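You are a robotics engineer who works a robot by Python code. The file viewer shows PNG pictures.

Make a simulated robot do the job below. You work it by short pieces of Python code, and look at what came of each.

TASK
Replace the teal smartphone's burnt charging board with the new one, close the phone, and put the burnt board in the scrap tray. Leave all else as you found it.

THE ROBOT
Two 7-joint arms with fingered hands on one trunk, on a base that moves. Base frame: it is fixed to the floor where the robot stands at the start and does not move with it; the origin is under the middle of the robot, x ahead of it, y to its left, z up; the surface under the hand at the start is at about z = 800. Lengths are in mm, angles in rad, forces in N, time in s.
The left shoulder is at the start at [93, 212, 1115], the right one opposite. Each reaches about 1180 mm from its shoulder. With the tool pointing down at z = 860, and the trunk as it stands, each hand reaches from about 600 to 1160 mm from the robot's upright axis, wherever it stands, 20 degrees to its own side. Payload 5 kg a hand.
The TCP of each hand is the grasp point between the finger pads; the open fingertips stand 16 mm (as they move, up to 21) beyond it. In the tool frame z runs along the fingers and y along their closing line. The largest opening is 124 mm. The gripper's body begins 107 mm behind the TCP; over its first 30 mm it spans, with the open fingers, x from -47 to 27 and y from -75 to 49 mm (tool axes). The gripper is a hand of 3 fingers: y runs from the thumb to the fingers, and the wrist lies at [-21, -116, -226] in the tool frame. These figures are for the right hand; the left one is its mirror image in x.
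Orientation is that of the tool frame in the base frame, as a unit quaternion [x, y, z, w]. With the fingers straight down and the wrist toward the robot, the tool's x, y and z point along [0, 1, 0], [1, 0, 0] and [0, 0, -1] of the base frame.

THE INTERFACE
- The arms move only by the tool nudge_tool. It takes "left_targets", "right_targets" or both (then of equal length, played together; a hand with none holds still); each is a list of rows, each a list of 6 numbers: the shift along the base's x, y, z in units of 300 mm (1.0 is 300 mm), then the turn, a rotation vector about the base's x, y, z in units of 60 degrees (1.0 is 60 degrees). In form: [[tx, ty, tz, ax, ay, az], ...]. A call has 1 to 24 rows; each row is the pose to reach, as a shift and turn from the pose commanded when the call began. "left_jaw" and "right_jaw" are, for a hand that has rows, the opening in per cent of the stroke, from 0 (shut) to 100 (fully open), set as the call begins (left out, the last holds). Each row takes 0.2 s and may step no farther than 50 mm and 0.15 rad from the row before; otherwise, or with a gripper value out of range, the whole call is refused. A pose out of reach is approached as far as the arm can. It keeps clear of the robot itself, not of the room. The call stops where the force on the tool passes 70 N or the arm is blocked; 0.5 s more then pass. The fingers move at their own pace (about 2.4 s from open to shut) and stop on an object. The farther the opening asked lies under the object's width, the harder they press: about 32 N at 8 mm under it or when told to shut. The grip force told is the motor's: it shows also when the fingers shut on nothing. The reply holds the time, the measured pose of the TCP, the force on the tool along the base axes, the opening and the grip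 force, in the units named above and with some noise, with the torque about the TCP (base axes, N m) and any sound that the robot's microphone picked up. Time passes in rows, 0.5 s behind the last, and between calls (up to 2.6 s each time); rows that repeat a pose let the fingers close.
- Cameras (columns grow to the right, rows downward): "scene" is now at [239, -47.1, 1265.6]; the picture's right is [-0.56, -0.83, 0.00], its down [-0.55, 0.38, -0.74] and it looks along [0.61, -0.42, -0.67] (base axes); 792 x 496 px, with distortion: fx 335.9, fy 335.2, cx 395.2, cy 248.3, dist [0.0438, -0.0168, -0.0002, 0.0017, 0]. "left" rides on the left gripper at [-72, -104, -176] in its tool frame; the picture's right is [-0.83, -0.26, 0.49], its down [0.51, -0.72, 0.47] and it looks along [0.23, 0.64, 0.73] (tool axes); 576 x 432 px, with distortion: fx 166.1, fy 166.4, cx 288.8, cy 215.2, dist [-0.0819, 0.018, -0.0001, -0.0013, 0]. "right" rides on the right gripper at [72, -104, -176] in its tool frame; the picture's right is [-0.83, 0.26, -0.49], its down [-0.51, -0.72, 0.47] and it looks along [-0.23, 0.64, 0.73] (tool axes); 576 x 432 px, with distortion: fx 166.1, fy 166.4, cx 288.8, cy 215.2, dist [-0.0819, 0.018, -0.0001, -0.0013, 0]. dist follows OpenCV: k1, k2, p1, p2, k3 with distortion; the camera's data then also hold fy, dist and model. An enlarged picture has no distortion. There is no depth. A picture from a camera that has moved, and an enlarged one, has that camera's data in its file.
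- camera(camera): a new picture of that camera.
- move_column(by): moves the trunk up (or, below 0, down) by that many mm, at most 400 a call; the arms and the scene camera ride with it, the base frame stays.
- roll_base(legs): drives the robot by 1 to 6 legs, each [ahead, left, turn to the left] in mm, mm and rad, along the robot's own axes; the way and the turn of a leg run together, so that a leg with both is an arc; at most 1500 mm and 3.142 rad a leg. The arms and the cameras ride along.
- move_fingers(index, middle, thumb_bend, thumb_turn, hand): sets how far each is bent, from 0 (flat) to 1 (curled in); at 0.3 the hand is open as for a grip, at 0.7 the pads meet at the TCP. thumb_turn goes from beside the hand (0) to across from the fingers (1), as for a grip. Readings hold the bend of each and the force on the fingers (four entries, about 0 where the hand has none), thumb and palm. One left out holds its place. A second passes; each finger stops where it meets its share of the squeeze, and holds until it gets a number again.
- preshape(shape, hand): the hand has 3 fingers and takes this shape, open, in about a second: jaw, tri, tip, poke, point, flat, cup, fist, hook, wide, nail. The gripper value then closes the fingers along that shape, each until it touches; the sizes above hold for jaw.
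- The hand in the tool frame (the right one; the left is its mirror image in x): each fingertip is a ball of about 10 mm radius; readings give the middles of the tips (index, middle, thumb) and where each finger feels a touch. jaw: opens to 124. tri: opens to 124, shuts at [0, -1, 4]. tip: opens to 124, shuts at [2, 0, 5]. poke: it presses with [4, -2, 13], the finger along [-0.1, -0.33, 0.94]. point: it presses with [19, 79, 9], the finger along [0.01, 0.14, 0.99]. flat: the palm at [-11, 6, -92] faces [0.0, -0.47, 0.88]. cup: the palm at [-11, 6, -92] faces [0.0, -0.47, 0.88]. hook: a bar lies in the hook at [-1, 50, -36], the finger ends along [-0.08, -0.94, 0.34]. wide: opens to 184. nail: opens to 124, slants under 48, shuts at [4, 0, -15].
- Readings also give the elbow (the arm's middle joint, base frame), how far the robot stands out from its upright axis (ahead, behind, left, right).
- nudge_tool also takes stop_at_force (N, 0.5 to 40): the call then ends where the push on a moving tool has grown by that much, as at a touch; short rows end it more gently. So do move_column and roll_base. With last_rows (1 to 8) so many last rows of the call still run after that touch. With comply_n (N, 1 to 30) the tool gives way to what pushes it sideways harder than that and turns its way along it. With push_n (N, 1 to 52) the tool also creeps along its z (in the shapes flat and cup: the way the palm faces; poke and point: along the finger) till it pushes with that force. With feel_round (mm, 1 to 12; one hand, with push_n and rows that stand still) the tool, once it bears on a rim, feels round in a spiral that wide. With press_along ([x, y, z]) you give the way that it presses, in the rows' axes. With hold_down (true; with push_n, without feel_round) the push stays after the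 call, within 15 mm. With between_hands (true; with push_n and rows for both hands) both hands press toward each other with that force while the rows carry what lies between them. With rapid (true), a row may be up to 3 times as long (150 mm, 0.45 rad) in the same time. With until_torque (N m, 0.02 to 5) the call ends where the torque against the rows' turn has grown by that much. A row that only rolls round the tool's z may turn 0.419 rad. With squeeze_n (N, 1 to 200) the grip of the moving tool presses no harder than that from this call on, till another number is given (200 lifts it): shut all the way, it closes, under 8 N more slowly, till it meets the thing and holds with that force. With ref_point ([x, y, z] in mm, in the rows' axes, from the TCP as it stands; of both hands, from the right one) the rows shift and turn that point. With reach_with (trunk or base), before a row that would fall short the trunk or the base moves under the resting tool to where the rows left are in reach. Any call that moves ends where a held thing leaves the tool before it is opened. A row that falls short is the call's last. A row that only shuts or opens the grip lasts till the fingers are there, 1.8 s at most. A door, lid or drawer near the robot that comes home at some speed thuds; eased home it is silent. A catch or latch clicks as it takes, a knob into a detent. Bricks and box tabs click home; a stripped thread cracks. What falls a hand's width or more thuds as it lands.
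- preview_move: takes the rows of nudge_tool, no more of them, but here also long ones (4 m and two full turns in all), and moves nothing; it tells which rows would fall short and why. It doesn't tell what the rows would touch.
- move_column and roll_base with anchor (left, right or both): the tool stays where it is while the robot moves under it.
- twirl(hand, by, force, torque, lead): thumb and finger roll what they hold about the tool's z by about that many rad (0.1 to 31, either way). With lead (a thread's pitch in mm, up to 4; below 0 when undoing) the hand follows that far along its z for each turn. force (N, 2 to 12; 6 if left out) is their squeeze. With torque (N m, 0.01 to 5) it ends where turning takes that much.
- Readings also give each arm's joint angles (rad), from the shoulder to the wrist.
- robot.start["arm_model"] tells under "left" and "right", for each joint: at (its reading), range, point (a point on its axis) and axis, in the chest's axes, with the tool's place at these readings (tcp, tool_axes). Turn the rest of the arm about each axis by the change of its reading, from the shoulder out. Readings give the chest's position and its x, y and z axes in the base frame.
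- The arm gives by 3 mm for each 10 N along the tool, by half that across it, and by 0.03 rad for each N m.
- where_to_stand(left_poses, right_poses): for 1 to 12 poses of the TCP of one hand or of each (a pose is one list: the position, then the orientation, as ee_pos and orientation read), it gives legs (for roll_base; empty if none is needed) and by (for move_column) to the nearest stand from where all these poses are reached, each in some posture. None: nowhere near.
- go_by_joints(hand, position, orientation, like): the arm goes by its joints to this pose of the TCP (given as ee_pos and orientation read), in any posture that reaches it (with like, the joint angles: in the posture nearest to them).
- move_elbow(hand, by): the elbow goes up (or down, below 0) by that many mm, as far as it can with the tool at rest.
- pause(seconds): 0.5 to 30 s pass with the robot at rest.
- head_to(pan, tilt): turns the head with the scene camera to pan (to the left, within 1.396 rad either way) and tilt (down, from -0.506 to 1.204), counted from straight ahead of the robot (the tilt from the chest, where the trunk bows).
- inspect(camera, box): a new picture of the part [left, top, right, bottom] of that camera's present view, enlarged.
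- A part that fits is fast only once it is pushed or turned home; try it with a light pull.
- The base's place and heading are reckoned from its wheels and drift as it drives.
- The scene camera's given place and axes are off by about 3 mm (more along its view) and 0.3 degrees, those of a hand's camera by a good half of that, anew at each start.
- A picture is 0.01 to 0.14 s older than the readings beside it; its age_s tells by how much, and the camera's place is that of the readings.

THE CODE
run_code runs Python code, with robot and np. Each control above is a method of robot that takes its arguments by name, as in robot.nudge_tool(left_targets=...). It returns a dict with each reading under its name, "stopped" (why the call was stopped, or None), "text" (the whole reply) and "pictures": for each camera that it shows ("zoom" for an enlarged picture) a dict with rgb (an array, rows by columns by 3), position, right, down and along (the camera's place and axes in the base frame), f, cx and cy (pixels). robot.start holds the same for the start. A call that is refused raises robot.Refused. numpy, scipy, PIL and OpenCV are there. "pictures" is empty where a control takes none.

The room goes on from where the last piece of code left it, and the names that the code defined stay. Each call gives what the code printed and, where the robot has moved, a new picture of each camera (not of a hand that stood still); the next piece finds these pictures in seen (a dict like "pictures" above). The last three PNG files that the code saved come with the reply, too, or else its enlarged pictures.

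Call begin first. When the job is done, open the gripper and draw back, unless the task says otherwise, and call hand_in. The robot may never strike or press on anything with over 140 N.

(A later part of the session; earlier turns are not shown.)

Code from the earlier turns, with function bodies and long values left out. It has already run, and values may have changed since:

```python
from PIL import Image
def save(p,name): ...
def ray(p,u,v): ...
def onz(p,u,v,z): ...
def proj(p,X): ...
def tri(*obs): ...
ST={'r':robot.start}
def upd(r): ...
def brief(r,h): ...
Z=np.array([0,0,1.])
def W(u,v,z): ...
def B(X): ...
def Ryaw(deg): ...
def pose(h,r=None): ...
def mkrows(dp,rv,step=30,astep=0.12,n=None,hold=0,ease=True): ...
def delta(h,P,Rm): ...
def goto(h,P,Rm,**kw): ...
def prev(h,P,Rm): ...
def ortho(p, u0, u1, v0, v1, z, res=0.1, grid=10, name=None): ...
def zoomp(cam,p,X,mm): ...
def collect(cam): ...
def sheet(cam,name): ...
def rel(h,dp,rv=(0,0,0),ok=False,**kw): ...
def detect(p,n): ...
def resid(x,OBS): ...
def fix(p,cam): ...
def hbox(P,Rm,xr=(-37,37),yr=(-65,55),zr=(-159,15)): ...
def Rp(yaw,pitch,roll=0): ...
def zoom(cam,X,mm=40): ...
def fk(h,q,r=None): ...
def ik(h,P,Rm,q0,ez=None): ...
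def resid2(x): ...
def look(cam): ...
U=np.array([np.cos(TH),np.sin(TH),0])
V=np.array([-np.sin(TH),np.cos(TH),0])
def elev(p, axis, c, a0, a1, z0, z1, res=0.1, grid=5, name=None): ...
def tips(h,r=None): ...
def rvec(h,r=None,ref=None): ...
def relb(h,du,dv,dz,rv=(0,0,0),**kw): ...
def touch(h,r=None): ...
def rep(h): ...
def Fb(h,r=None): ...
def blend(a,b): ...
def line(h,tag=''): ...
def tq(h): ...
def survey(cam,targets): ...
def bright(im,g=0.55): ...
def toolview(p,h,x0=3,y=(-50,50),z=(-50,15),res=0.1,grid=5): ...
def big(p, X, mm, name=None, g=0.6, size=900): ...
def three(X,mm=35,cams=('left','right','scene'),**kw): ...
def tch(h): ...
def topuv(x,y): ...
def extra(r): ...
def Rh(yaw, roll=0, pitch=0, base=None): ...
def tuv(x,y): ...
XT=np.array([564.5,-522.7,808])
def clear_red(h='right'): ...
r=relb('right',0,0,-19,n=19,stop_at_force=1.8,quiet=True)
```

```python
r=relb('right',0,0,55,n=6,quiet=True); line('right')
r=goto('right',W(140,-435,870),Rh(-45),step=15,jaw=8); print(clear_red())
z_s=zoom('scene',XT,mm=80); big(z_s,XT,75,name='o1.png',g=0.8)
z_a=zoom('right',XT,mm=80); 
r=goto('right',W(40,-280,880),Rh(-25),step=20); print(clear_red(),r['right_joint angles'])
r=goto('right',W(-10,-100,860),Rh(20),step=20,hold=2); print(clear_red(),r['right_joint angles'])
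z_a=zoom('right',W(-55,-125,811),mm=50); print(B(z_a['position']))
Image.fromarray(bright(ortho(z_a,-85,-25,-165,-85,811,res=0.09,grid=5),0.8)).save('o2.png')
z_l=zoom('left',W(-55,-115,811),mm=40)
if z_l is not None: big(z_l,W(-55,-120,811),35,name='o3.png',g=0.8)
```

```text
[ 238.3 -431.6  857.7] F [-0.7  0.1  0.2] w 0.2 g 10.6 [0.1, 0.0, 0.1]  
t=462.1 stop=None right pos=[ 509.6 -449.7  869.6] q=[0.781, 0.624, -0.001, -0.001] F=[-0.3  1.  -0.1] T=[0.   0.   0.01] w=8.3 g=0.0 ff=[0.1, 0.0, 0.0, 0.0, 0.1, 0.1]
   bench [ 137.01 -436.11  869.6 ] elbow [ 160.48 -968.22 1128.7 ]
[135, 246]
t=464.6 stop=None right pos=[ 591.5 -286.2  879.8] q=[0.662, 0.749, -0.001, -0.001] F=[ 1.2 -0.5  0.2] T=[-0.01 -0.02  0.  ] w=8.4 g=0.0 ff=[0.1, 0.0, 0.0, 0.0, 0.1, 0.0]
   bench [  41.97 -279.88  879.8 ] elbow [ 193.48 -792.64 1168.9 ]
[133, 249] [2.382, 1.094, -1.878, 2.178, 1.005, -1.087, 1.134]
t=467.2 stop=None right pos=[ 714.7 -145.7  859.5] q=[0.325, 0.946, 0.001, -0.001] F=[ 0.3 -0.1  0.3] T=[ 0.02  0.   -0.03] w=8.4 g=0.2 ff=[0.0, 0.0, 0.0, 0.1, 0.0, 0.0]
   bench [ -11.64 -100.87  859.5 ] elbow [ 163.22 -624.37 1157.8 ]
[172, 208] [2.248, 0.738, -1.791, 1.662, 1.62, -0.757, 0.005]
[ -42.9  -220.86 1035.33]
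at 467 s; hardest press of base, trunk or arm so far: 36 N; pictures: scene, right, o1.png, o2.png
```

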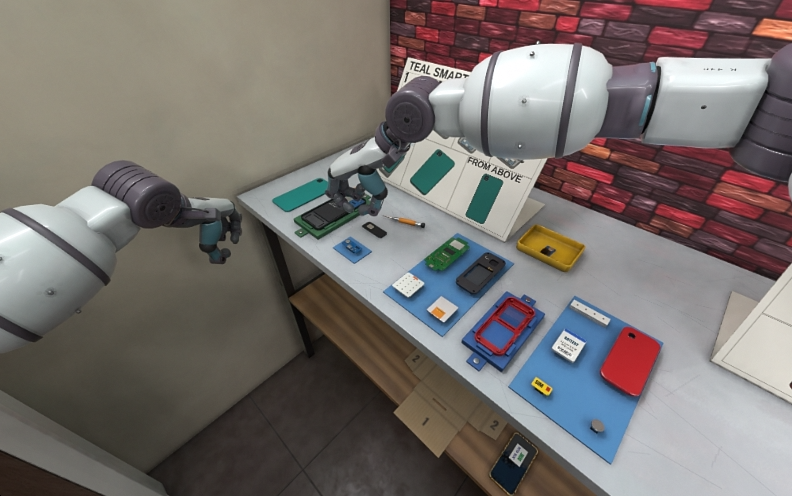

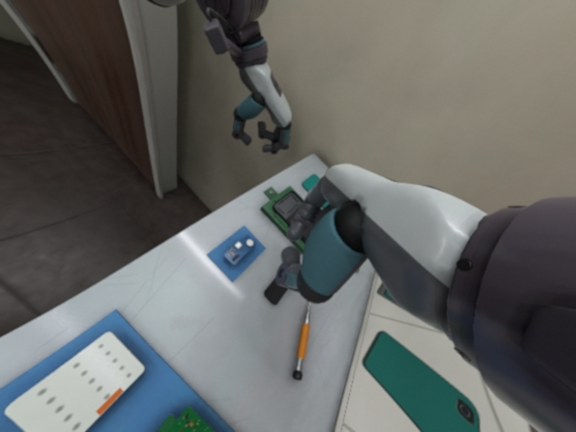

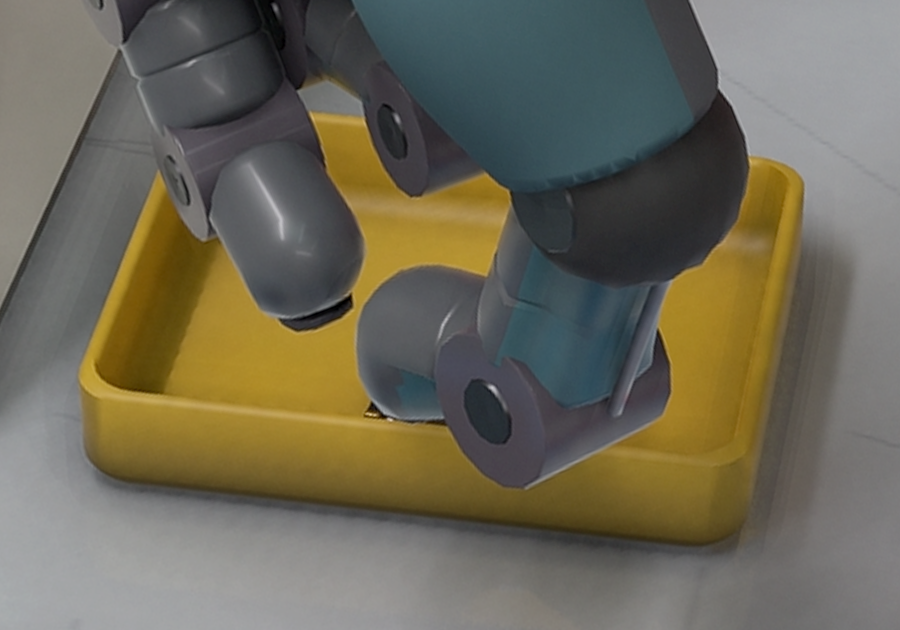

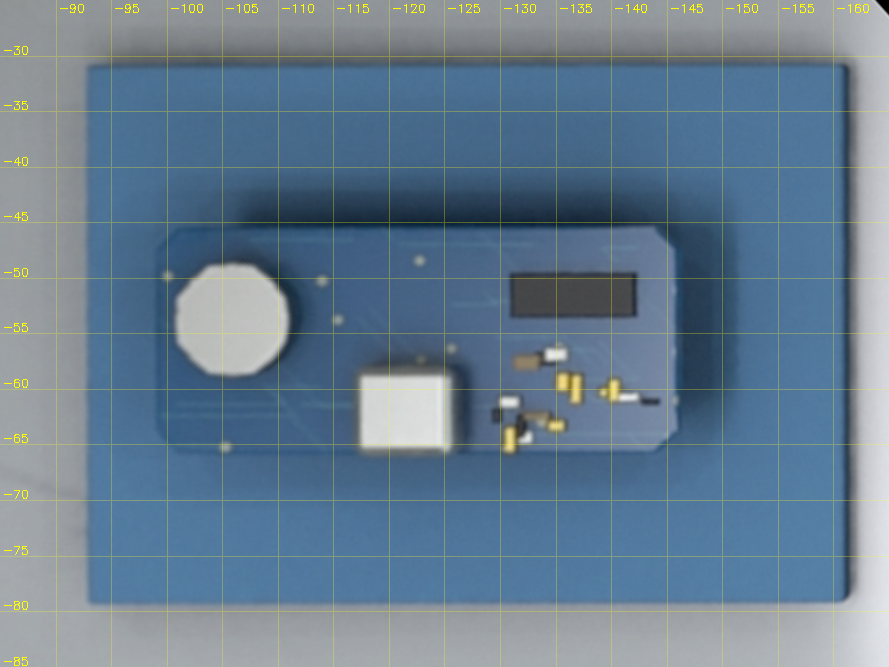

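```python
print(ST['r']['chest position'],B(ST['r']['left_ee_pos']))
r=relb('left',0,-75,0,n=5,hold=1,quiet=True); line('left')
r=goto('right',W(-49.6,-103.7,840),Rh(45),step=15,hold=2)
r=relb('right',0,0,-23,n=4,hold=3,quiet=True); line('right'); print(rvec('right'))
T3=three(W(-54,-108,815),25)
```

```text
[-26.2, -64.5, 1143.1] [-223.66   98.83  769.7 ]
 [-223.7   25.1  770.4] F [-0.2 -0.5  0.6] w 28.2 g 0.2 [0.0, 0.2, 0.0]  
t=469.9 stop=None right pos=[ 694.1 -115.1  840.9] q=[0.112, 0.994, 0.001, 0.005] F=[ 0.5 -1.5 -0.7] T=[0.01 0.   0.02] w=8.4 g=0.0 ff=[0.1, 0.0, 0.0, 0.0, 0.0, 0.0]
   bench [ -48.51 -102.07  840.9 ] elbow [ 155.94 -597.39 1120.6 ]
 [ -48.7 -103.   818.8] F [ 0.1  0.2 -0.1] w 8.4 g 0.0 [0.1, 0.1, 0.0]  
[ 0.39 -0.46 45.06]
at 471 s; hardest press of base, trunk or arm so far: 36 N; pictures: scene, right, left, o1.png, o2.png, o3.png
```

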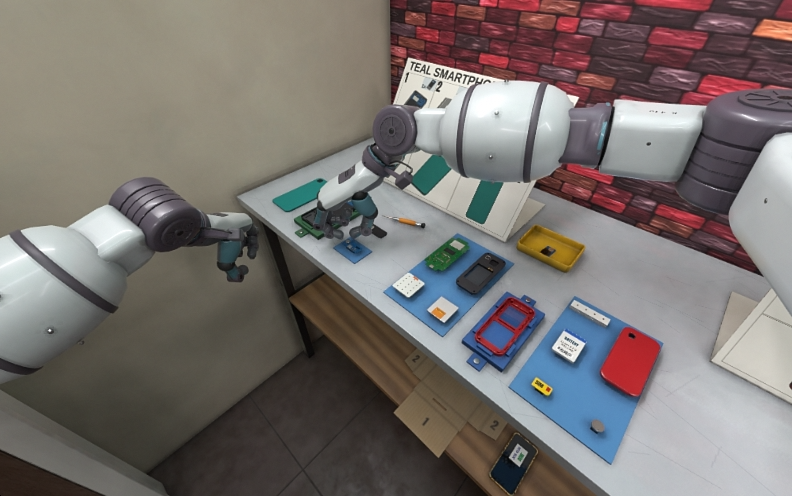

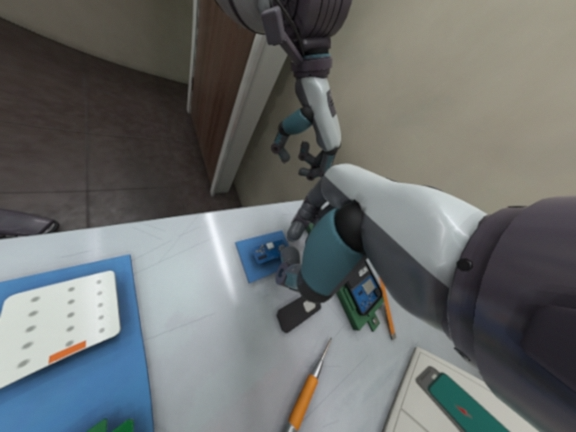

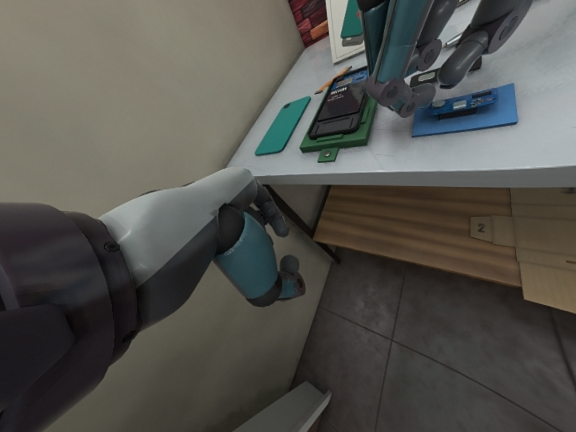

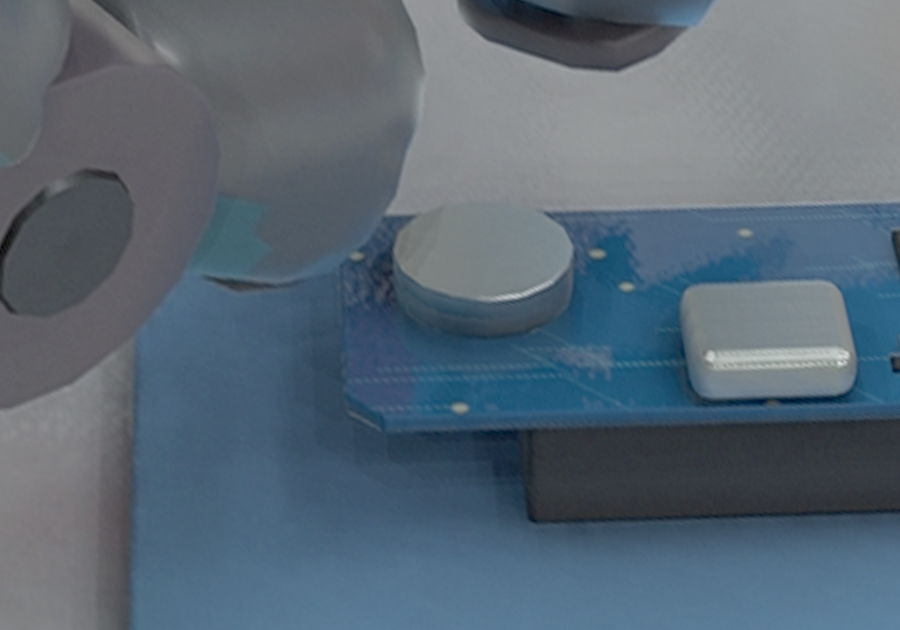

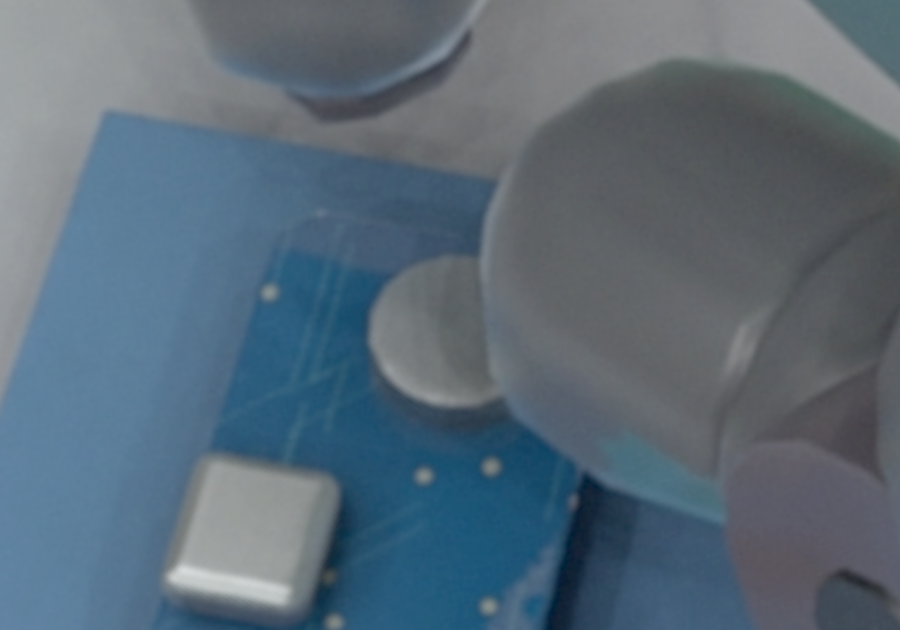

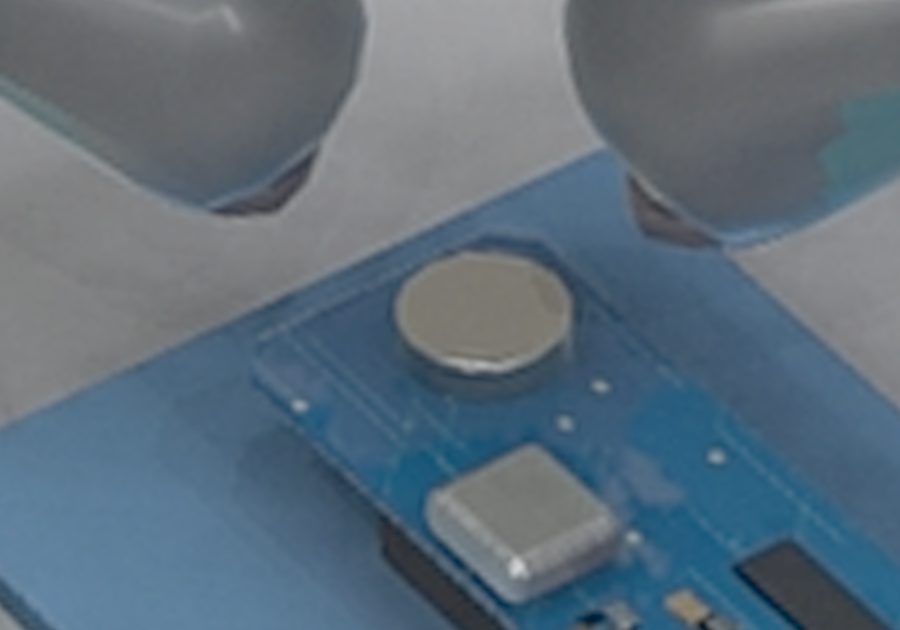

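```python
import inspect as _i
r=robot.pause(seconds=0.5)
print(r['text'])
three(W(-54,-108,812),30)
```

```text
time: 471.9
left_ee_pos: [709.0, 100.8, 770.5]
left_orientation: [0.793, 0.609, 0.0, -0.001]
left_wrist_force: [1.4, 0.7, 0.4]
left_mean force: [-0.42, 0.41, 0.08]
left_ft_torque: [0.02, -0.01, 0.0]
left_gripper_width: 28.2
left_grasp_force: 0.1
left_shape: nail
left_bend: [0.71, 0.93, 0.5, 1.0]
left_finger forces: [0.0, 0.0, 0.1, 0.0, 0.1, 0.0]
left_fingertips: [[-5.2, 24.2, -14.3], [12.6, -4.2, -57.4], [-3.1, -24.8, -16.5]]
left_joint angles: [1.55, 0.787, -1.042, 1.799, 0.798, -1.196, 0.648]
left_elbow: [293.5, 463.3, 943.5]
right_ee_pos: [693.3, -115.5, 818.8]
right_orientation: [0.112, 0.994, 0.001, 0.005]
right_wrist_force: [0.2, 0.3, 1.0]
right_mean force: [-0.14, 0.22, -0.13]
right_ft_torque: [-0.01, 0.0, 0.01]
right_gripper_width: 8.4
right_grasp_force: 0.0
right_shape: nail
right_bend: [0.73, 0.93, 0.5, 1.0]
right_finger forces: [0.0, 0.1, 0.0, 0.1, 0.0, 0.0]
right_fingertips: [[4.8, 14.5, -13.7], [-11.6, -5.5, -56.8], [2.6, -16.0, -17.0]]
right_joint angles: [2.105, 0.682, -1.676, 1.566, 1.878, -0.86, -0.613]
right_elbow: [381.2, -550.0, 1104.7]
trunk travel left (down, up): [-323.0, 240.0]
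robot x, y, heading: [-104.0, -64.0, 0.001]
stands out: [884.0, 290.0, 623.0, 571.0]
chest position: [-27.4, -65.6, 1144.2]
chest axes: [[0.8308, -0.0002, -0.5566], [0.0002, 1.0, 0.0], [0.5566, -0.0001, 0.8308]]
head pan, tilt: [-0.251, 0.749]
hardest press of base, trunk or arm so far: 36 N
stops so far: 3
at 472 s; hardest press of base, trunk or arm so far: 36 N; pictures: scene, o1.png, o2.png, o3.png
```

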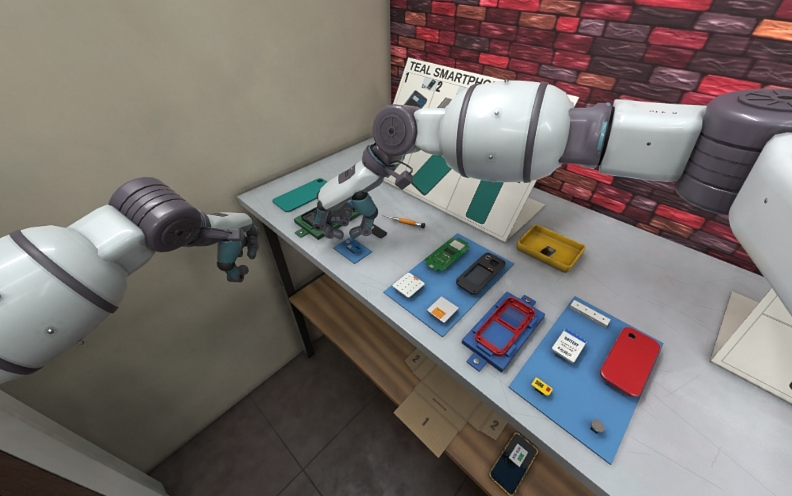

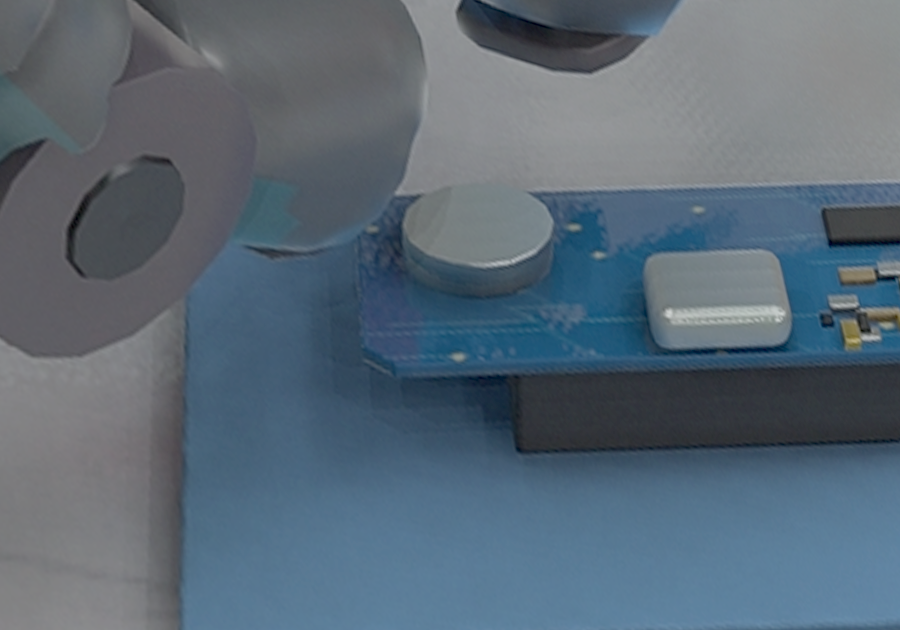

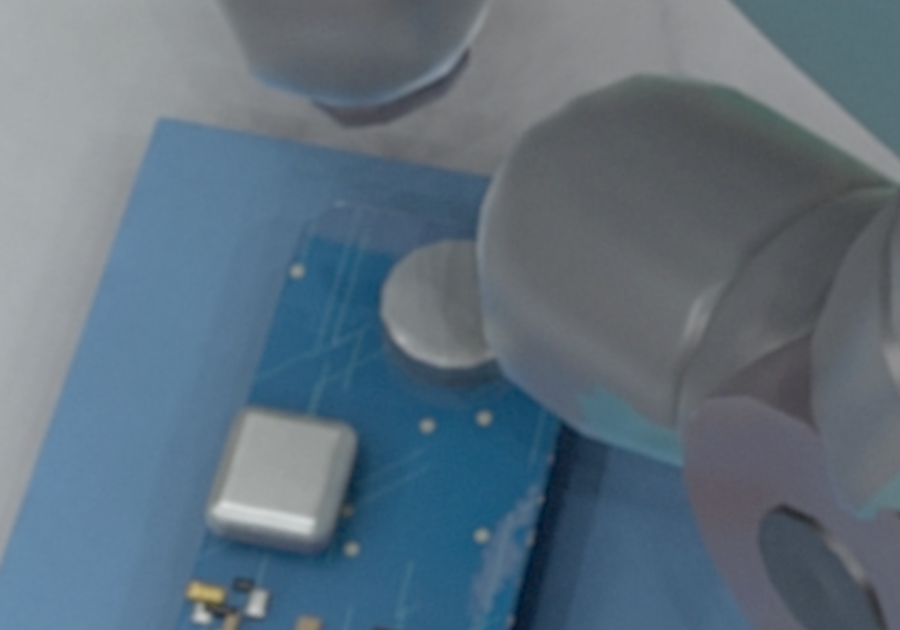

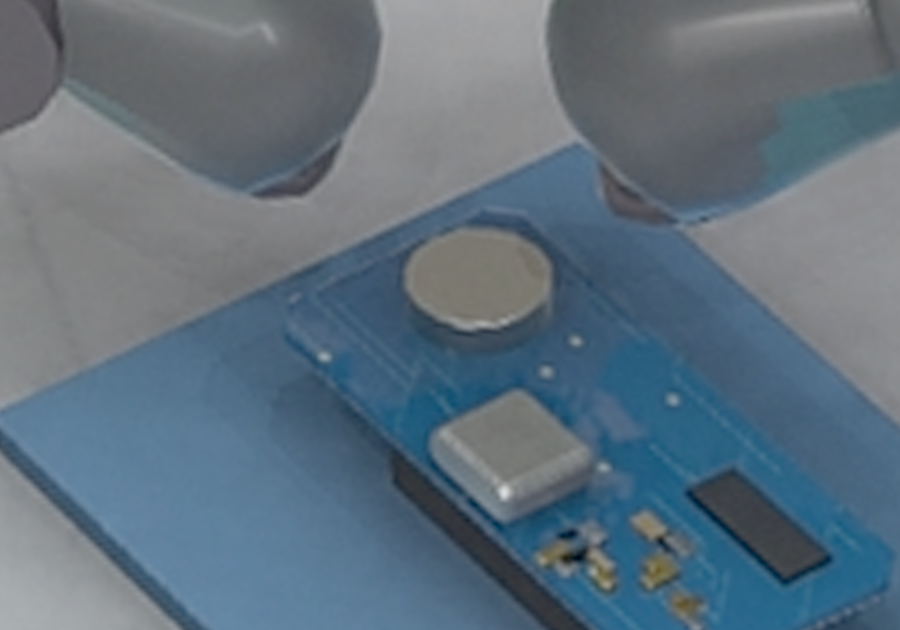

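```python
relb('right',0.5,-0.5,-6,n=4,hold=2,stop_at_force=3,quiet=True,ok=True); line('right'); tch('right')
o=three(W(-54,-108,812),22)
```

```text
[ -49.2 -104.1  811.8] F [ 0.2  0.2 -0.5] w 8.4 g 0.1 [0.0, 0.0, 0.0]  
     touch None tips [[4.8, 14.5, -13.7], [2.6, -16.0, -17.0]] T [ 0.01  0.01 -0.01]
at 473 s; hardest press of base, trunk or arm so far: 36 N; pictures: scene, right, o1.png, o2.png, o3.png
```

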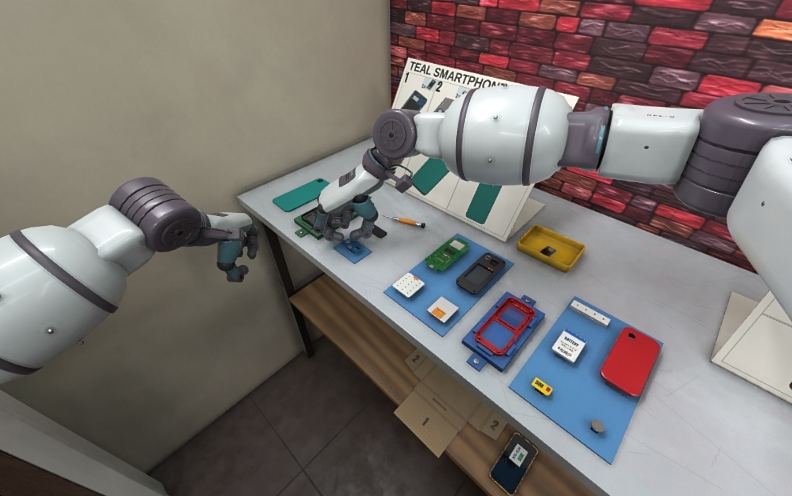

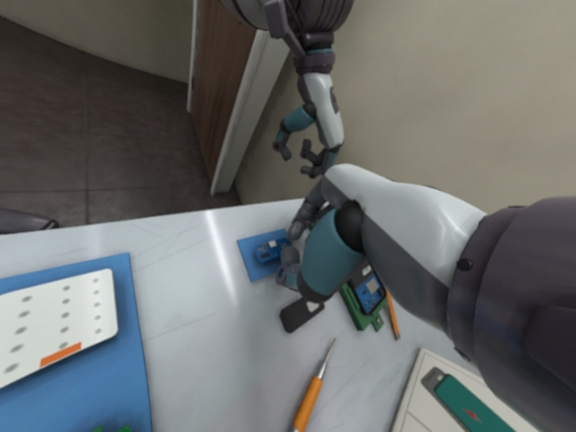

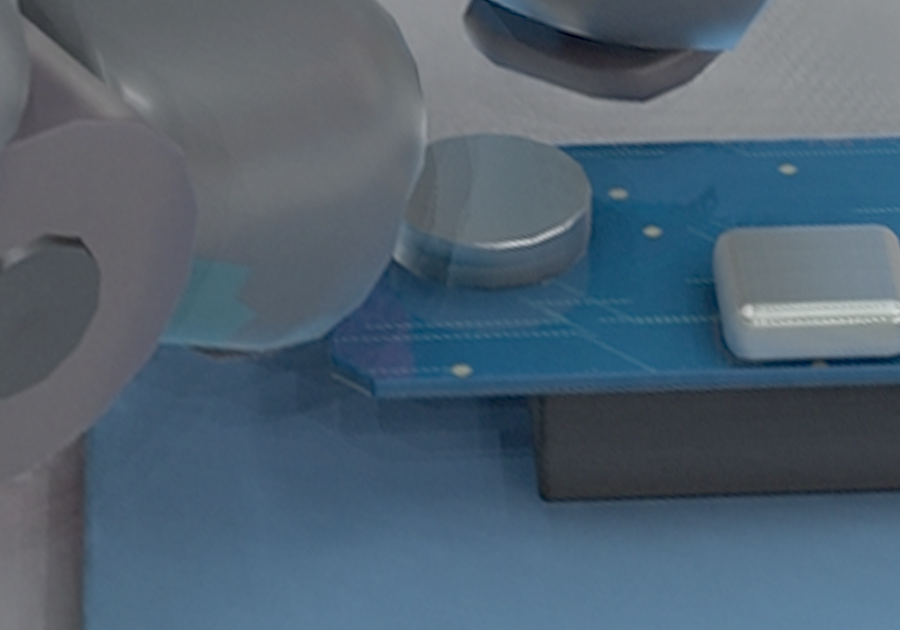

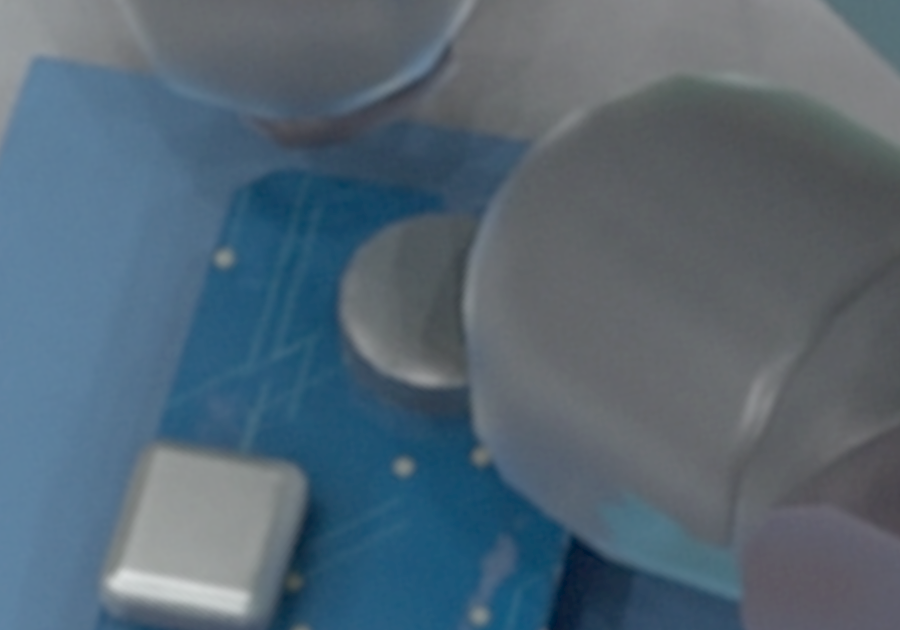

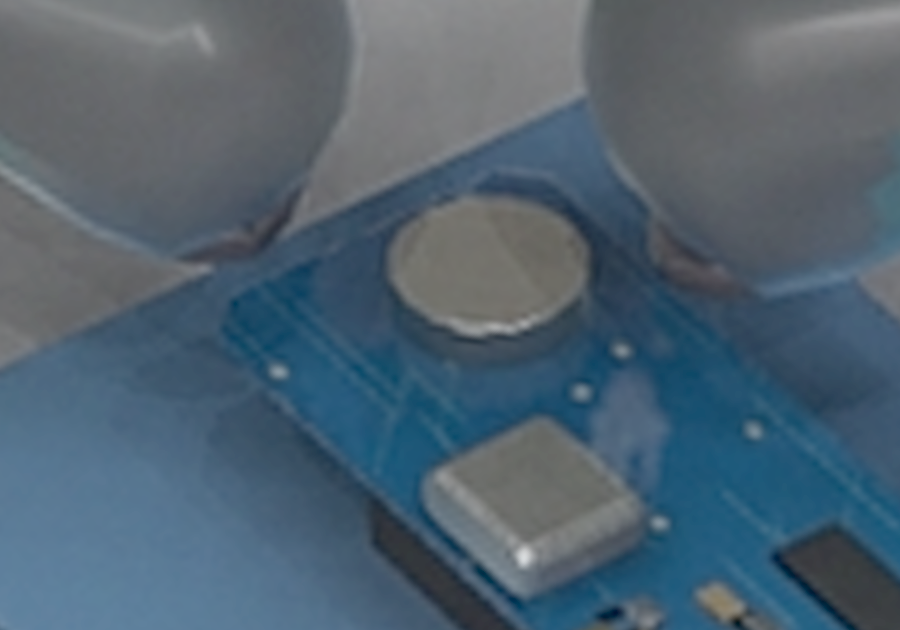

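```python
relb('right',0.3,-0.3,-3,n=3,hold=2,stop_at_force=2,quiet=True,ok=True); line('right'); tch('right')
o=three(W(-54,-108,812),22)
```

```text
[ -47.9 -103.4  808.5] F [-0.3  0.4  0.1] w 8.8 g 0.1 [0.4, 0.0, 0.4]  
     touch [[10.7, 8.9, -4.2], None, [11.2, -9.5, -6.3]] tips [[4.8, 14.5, -13.7], [2.6, -16.0, -17.0]] T [-0.01  0.03 -0.03]
at 475 s; hardest press of base, trunk or arm so far: 36 N; pictures: scene, right, o1.png, o2.png, o3.png
```

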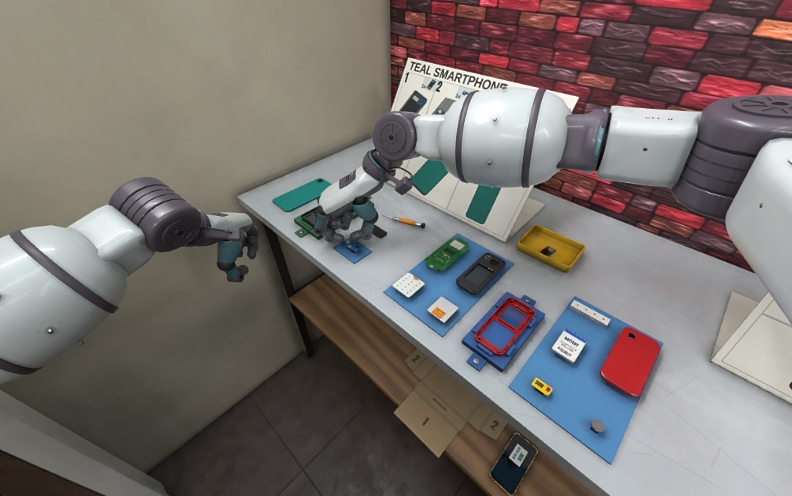

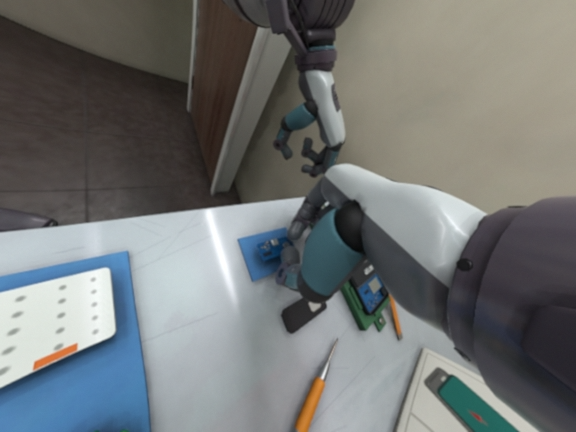

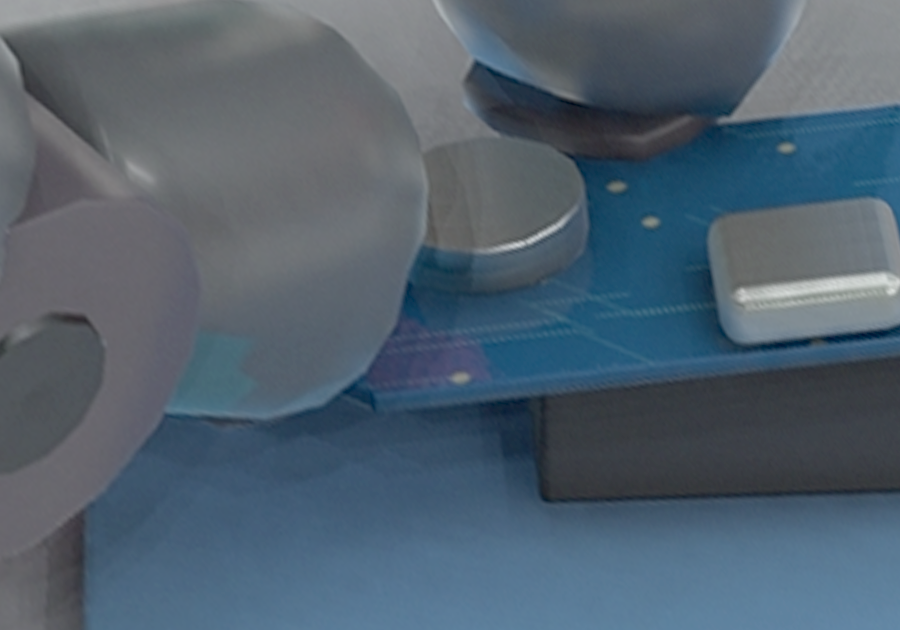

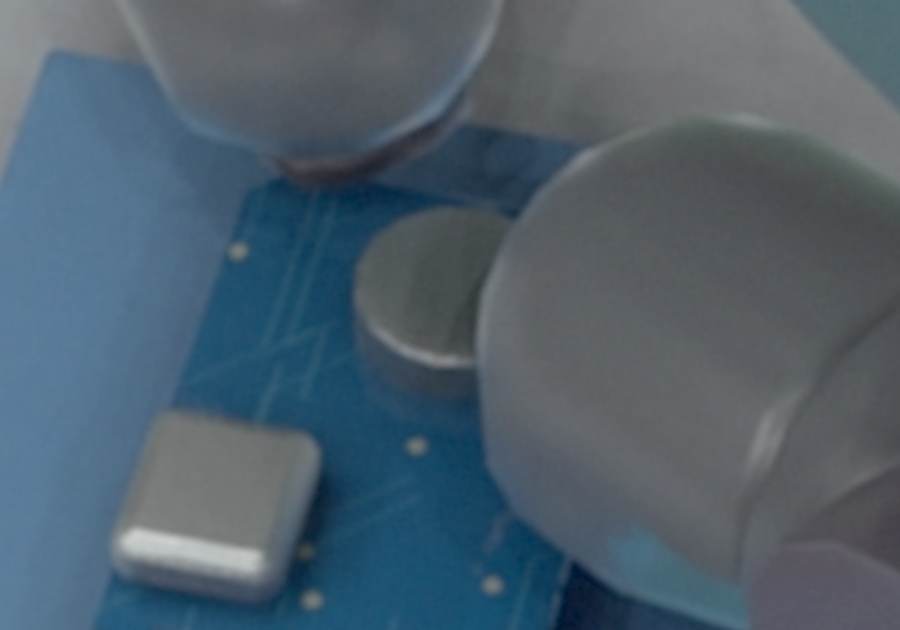

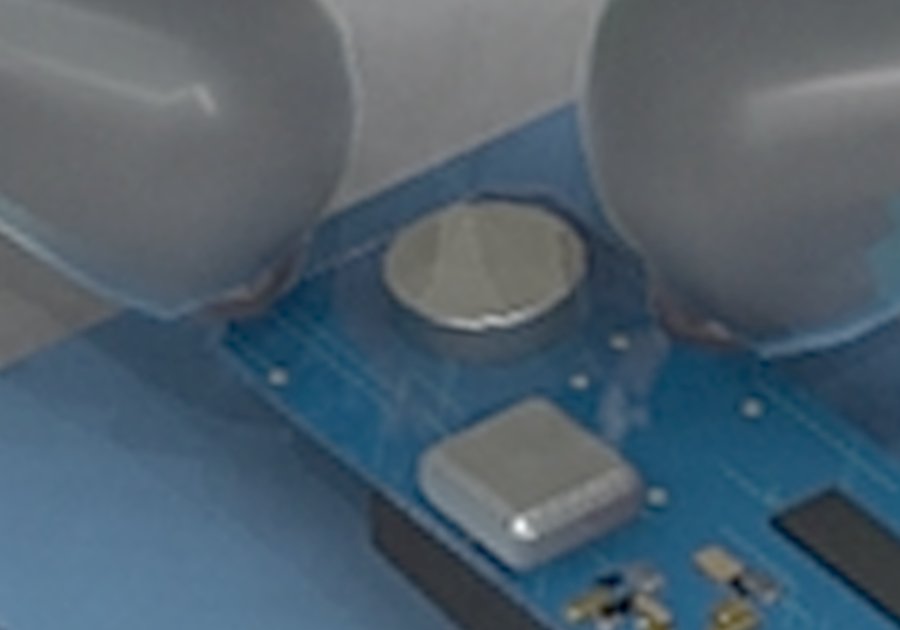

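```python
o0=o
relb('right',0,0,1.5,n=1,hold=2,quiet=True); line('right'); tch('right')
relb('right',-1.2,-1.6,0,rv=(1.5,1.5,0),n=2,hold=2,quiet=True); line('right'); tch('right')
o=three(W(-54,-108,812),22)
```

```text
 [ -48.  -103.2  810.3] F [0.5 0.1 0.1] w 8.8 g 0.2 [0.1, 0.0, 0.0]  
     touch None tips [[4.8, 14.5, -13.7], [2.6, -16.0, -17.0]] T [-0.02  0.05  0.01]
 [ -49.1 -105.3  809.2] F [-0.2  0.1  0.5] w 8.8 g 0.1 [0.1, 0.0, 0.0]  
     touch None tips [[4.8, 14.5, -13.7], [2.6, -16.0, -17.0]] T [-0.    0.04 -0.02]
at 477 s; hardest press of base, trunk or arm so far: 36 N; pictures: scene, o1.png, o2.png, o3.png
```

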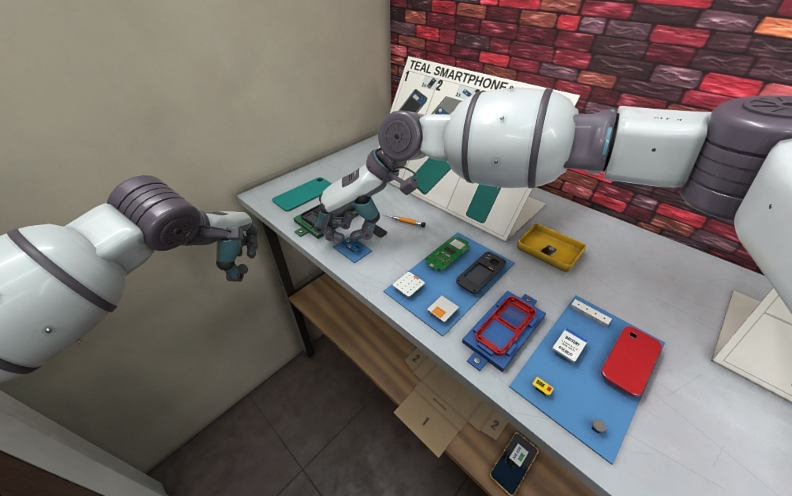

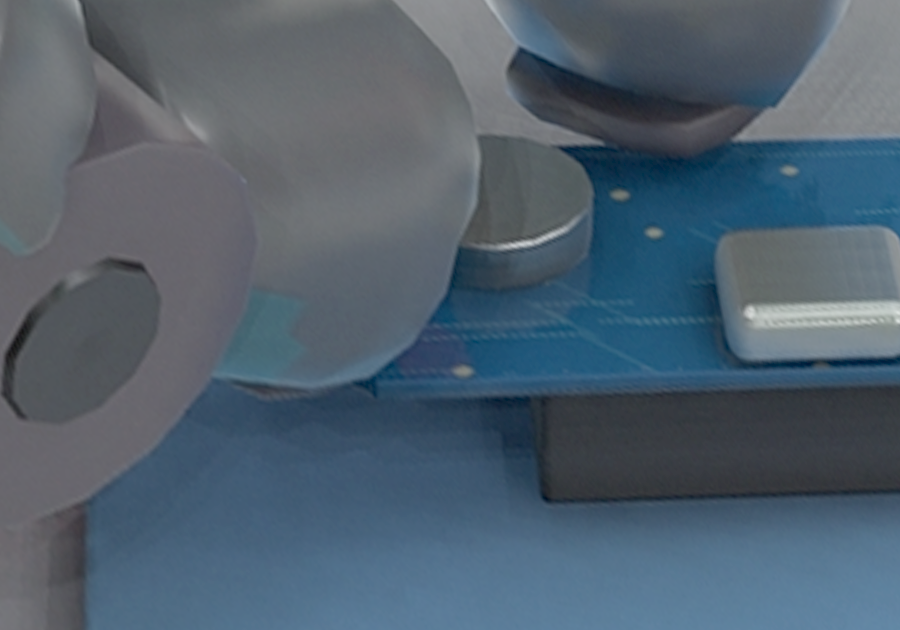

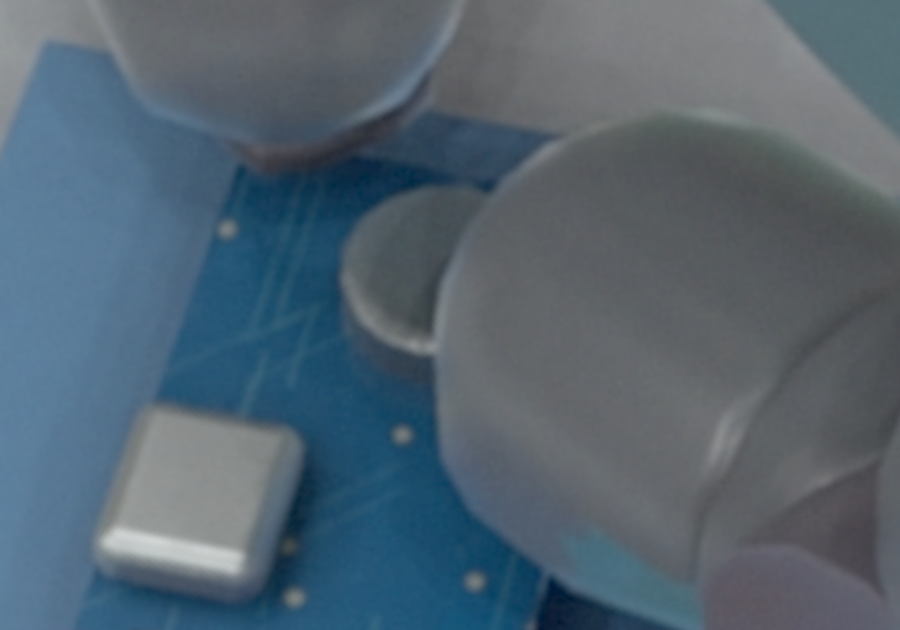

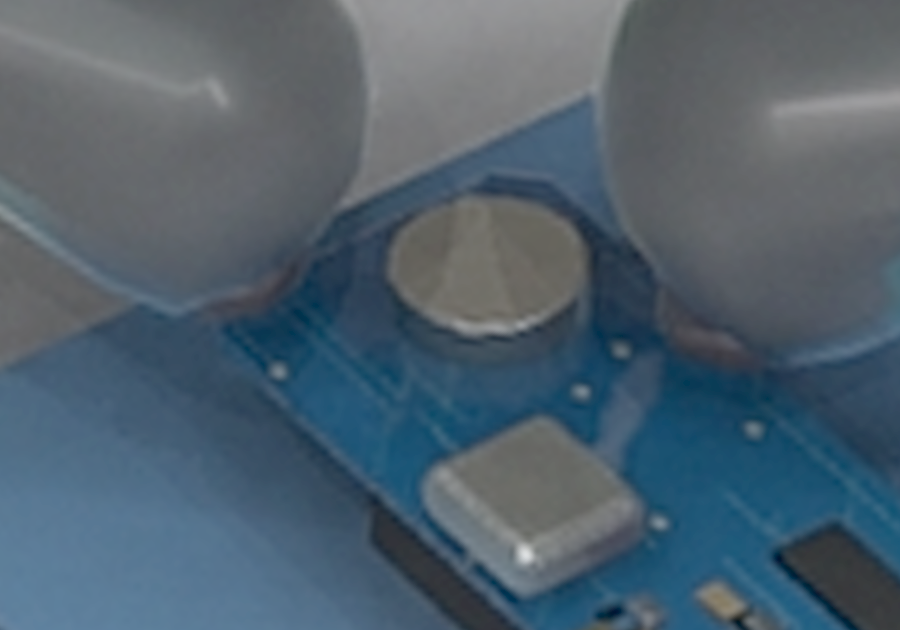

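```python
relb('right',0,0,-1.6,n=2,hold=2,quiet=True); line('right'); tch('right')
relb('right',0,0,0,n=1,hold=4,jaw=0,squeeze_n=6,quiet=True); line('right'); tch('right')
o=three(W(-54,-108,812),22)
```

```text
[ -49.4 -105.2  808.8] F [ 0.4 -0.2  0.1] w 8.8 g 0.1 [0.0, 0.1, 0.0]  
     touch None tips [[4.8, 14.5, -13.7], [2.6, -16.0, -17.0]] T [-0.03 -0.03  0.02]
 [ -49.4 -105.2  808.8] F [ 0.  -0.   0.3] w 2.2 g 6.1 [4.7, 0.1, 4.7]  
     touch [[6.2, 5.1, -6.1], None, [6.2, -5.5, -6.2]] tips [[5.9, 11.4, -13.8], [3.1, -11.7, -15.8]] T [-0.03 -0.01  0.  ]
at 479 s; hardest press of base, trunk or arm so far: 36 N; pictures: scene, right, o1.png, o2.png, o3.png
```

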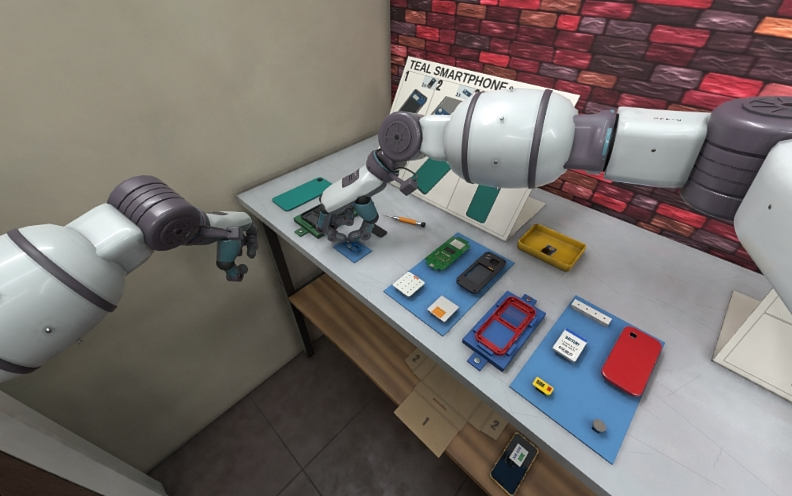

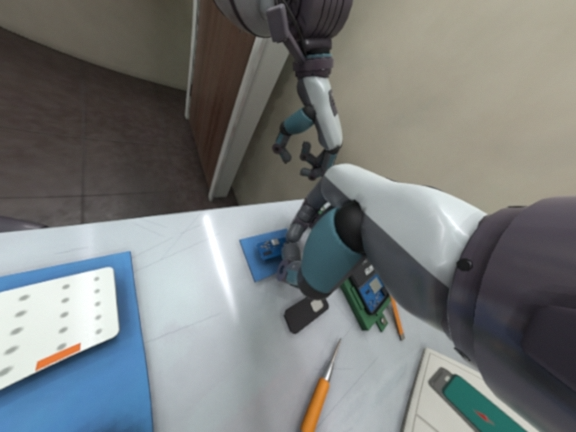

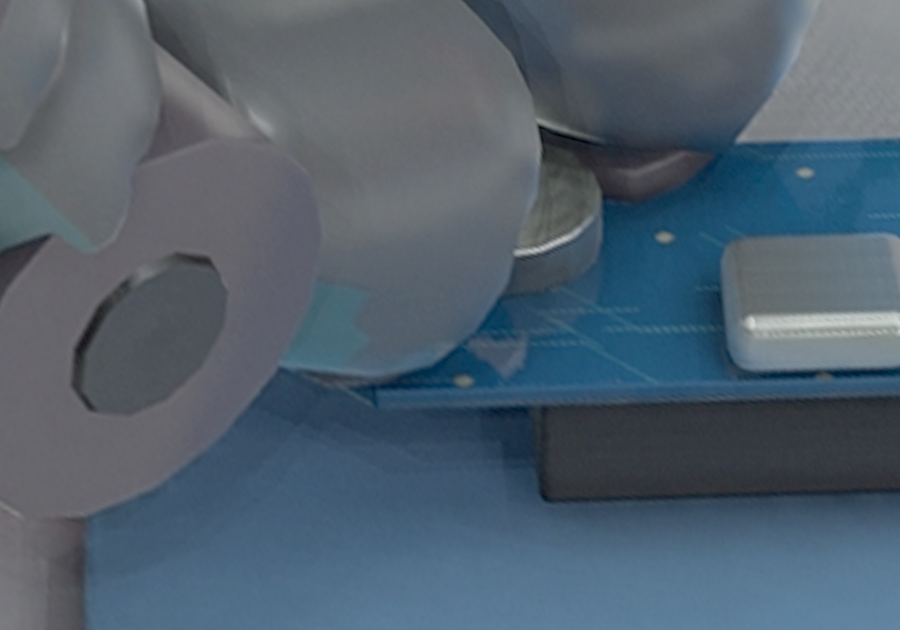

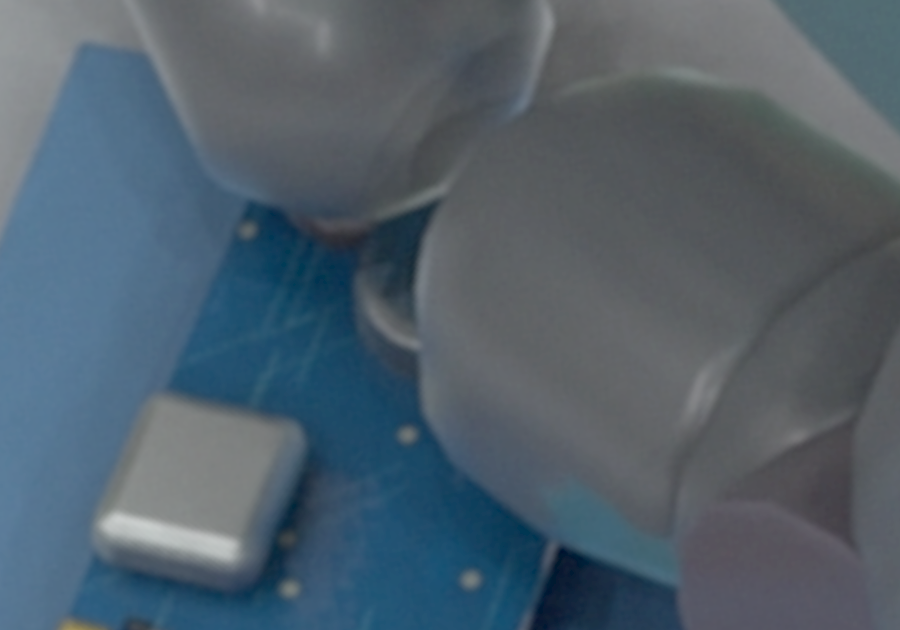

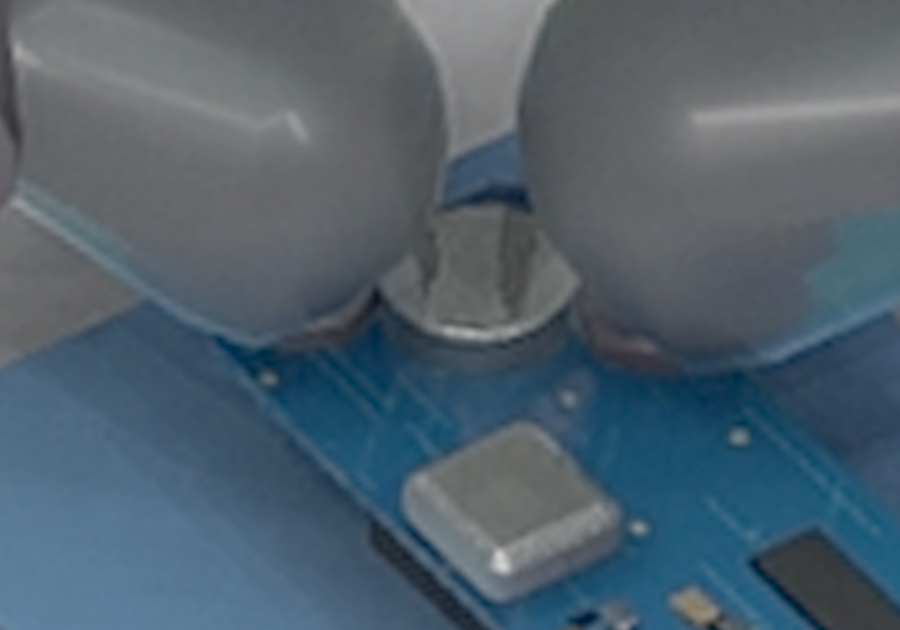

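```python
NEW_PICK=pose('right')
relb('right',0,0,22,n=4,hold=0,quiet=True); line('right'); tch('right')
ff=ST['r']['right_finger forces']
assert ff[0]>2 and ff[4]>2
n=8
Lr=[list(np.r_[(75*V)*(i+1)/n/300,0,0,0]) for i in range(n)]
s=[0.5-0.5*np.cos(np.pi*(i+1)/n) for i in range(n)]
Rr=[list(np.r_[(-1.0*U+123.5*V)*s[i]/300,0,0,0]) for i in range(n)]
Rr+= [list(np.r_[(-1.0*U+123.5*V-4.5*k*Z)/300,0,0,0]) for k in (1,2)]
Lr+=[Lr[-1]]*2
r=robot.nudge_tool(left_targets=Lr,right_targets=Rr); ST['r']=r
line('right'); tch('right'); line('left')
o=three(W(-57,0,821),40)
```

```text
[ -49.6 -105.1  830.8] F [ 0.2 -0.4 -0.4] w 2.2 g 6.0 [4.7, 0.0, 4.7]  
     touch [[5.8, 4.8, -6.3], None, [6.2, -5.4, -6.0]] tips [[5.9, 11.4, -13.8], [3.1, -11.7, -15.8]] T [-0.    0.01  0.02]
 [-51.9  17.7 821.3] F [ 0.1 -0.2  0.5] w 2.2 g 5.7 [4.7, 0.1, 4.6]  
     touch [[5.8, 4.5, -5.5], None, [6.0, -4.2, -5.6]] tips [[5.9, 11.4, -13.8], [3.1, -11.7, -15.8]] T [-0.01 -0.04  0.  ]
 [-222.9  100.7  768.9] F [-0.2 -0.2 -0.2] w 28.2 g 0.0 [0.1, 0.0, 0.0]
at 483 s; hardest press of base, trunk or arm so far: 36 N; pictures: scene, right, left, o1.png, o2.png, o3.png
```

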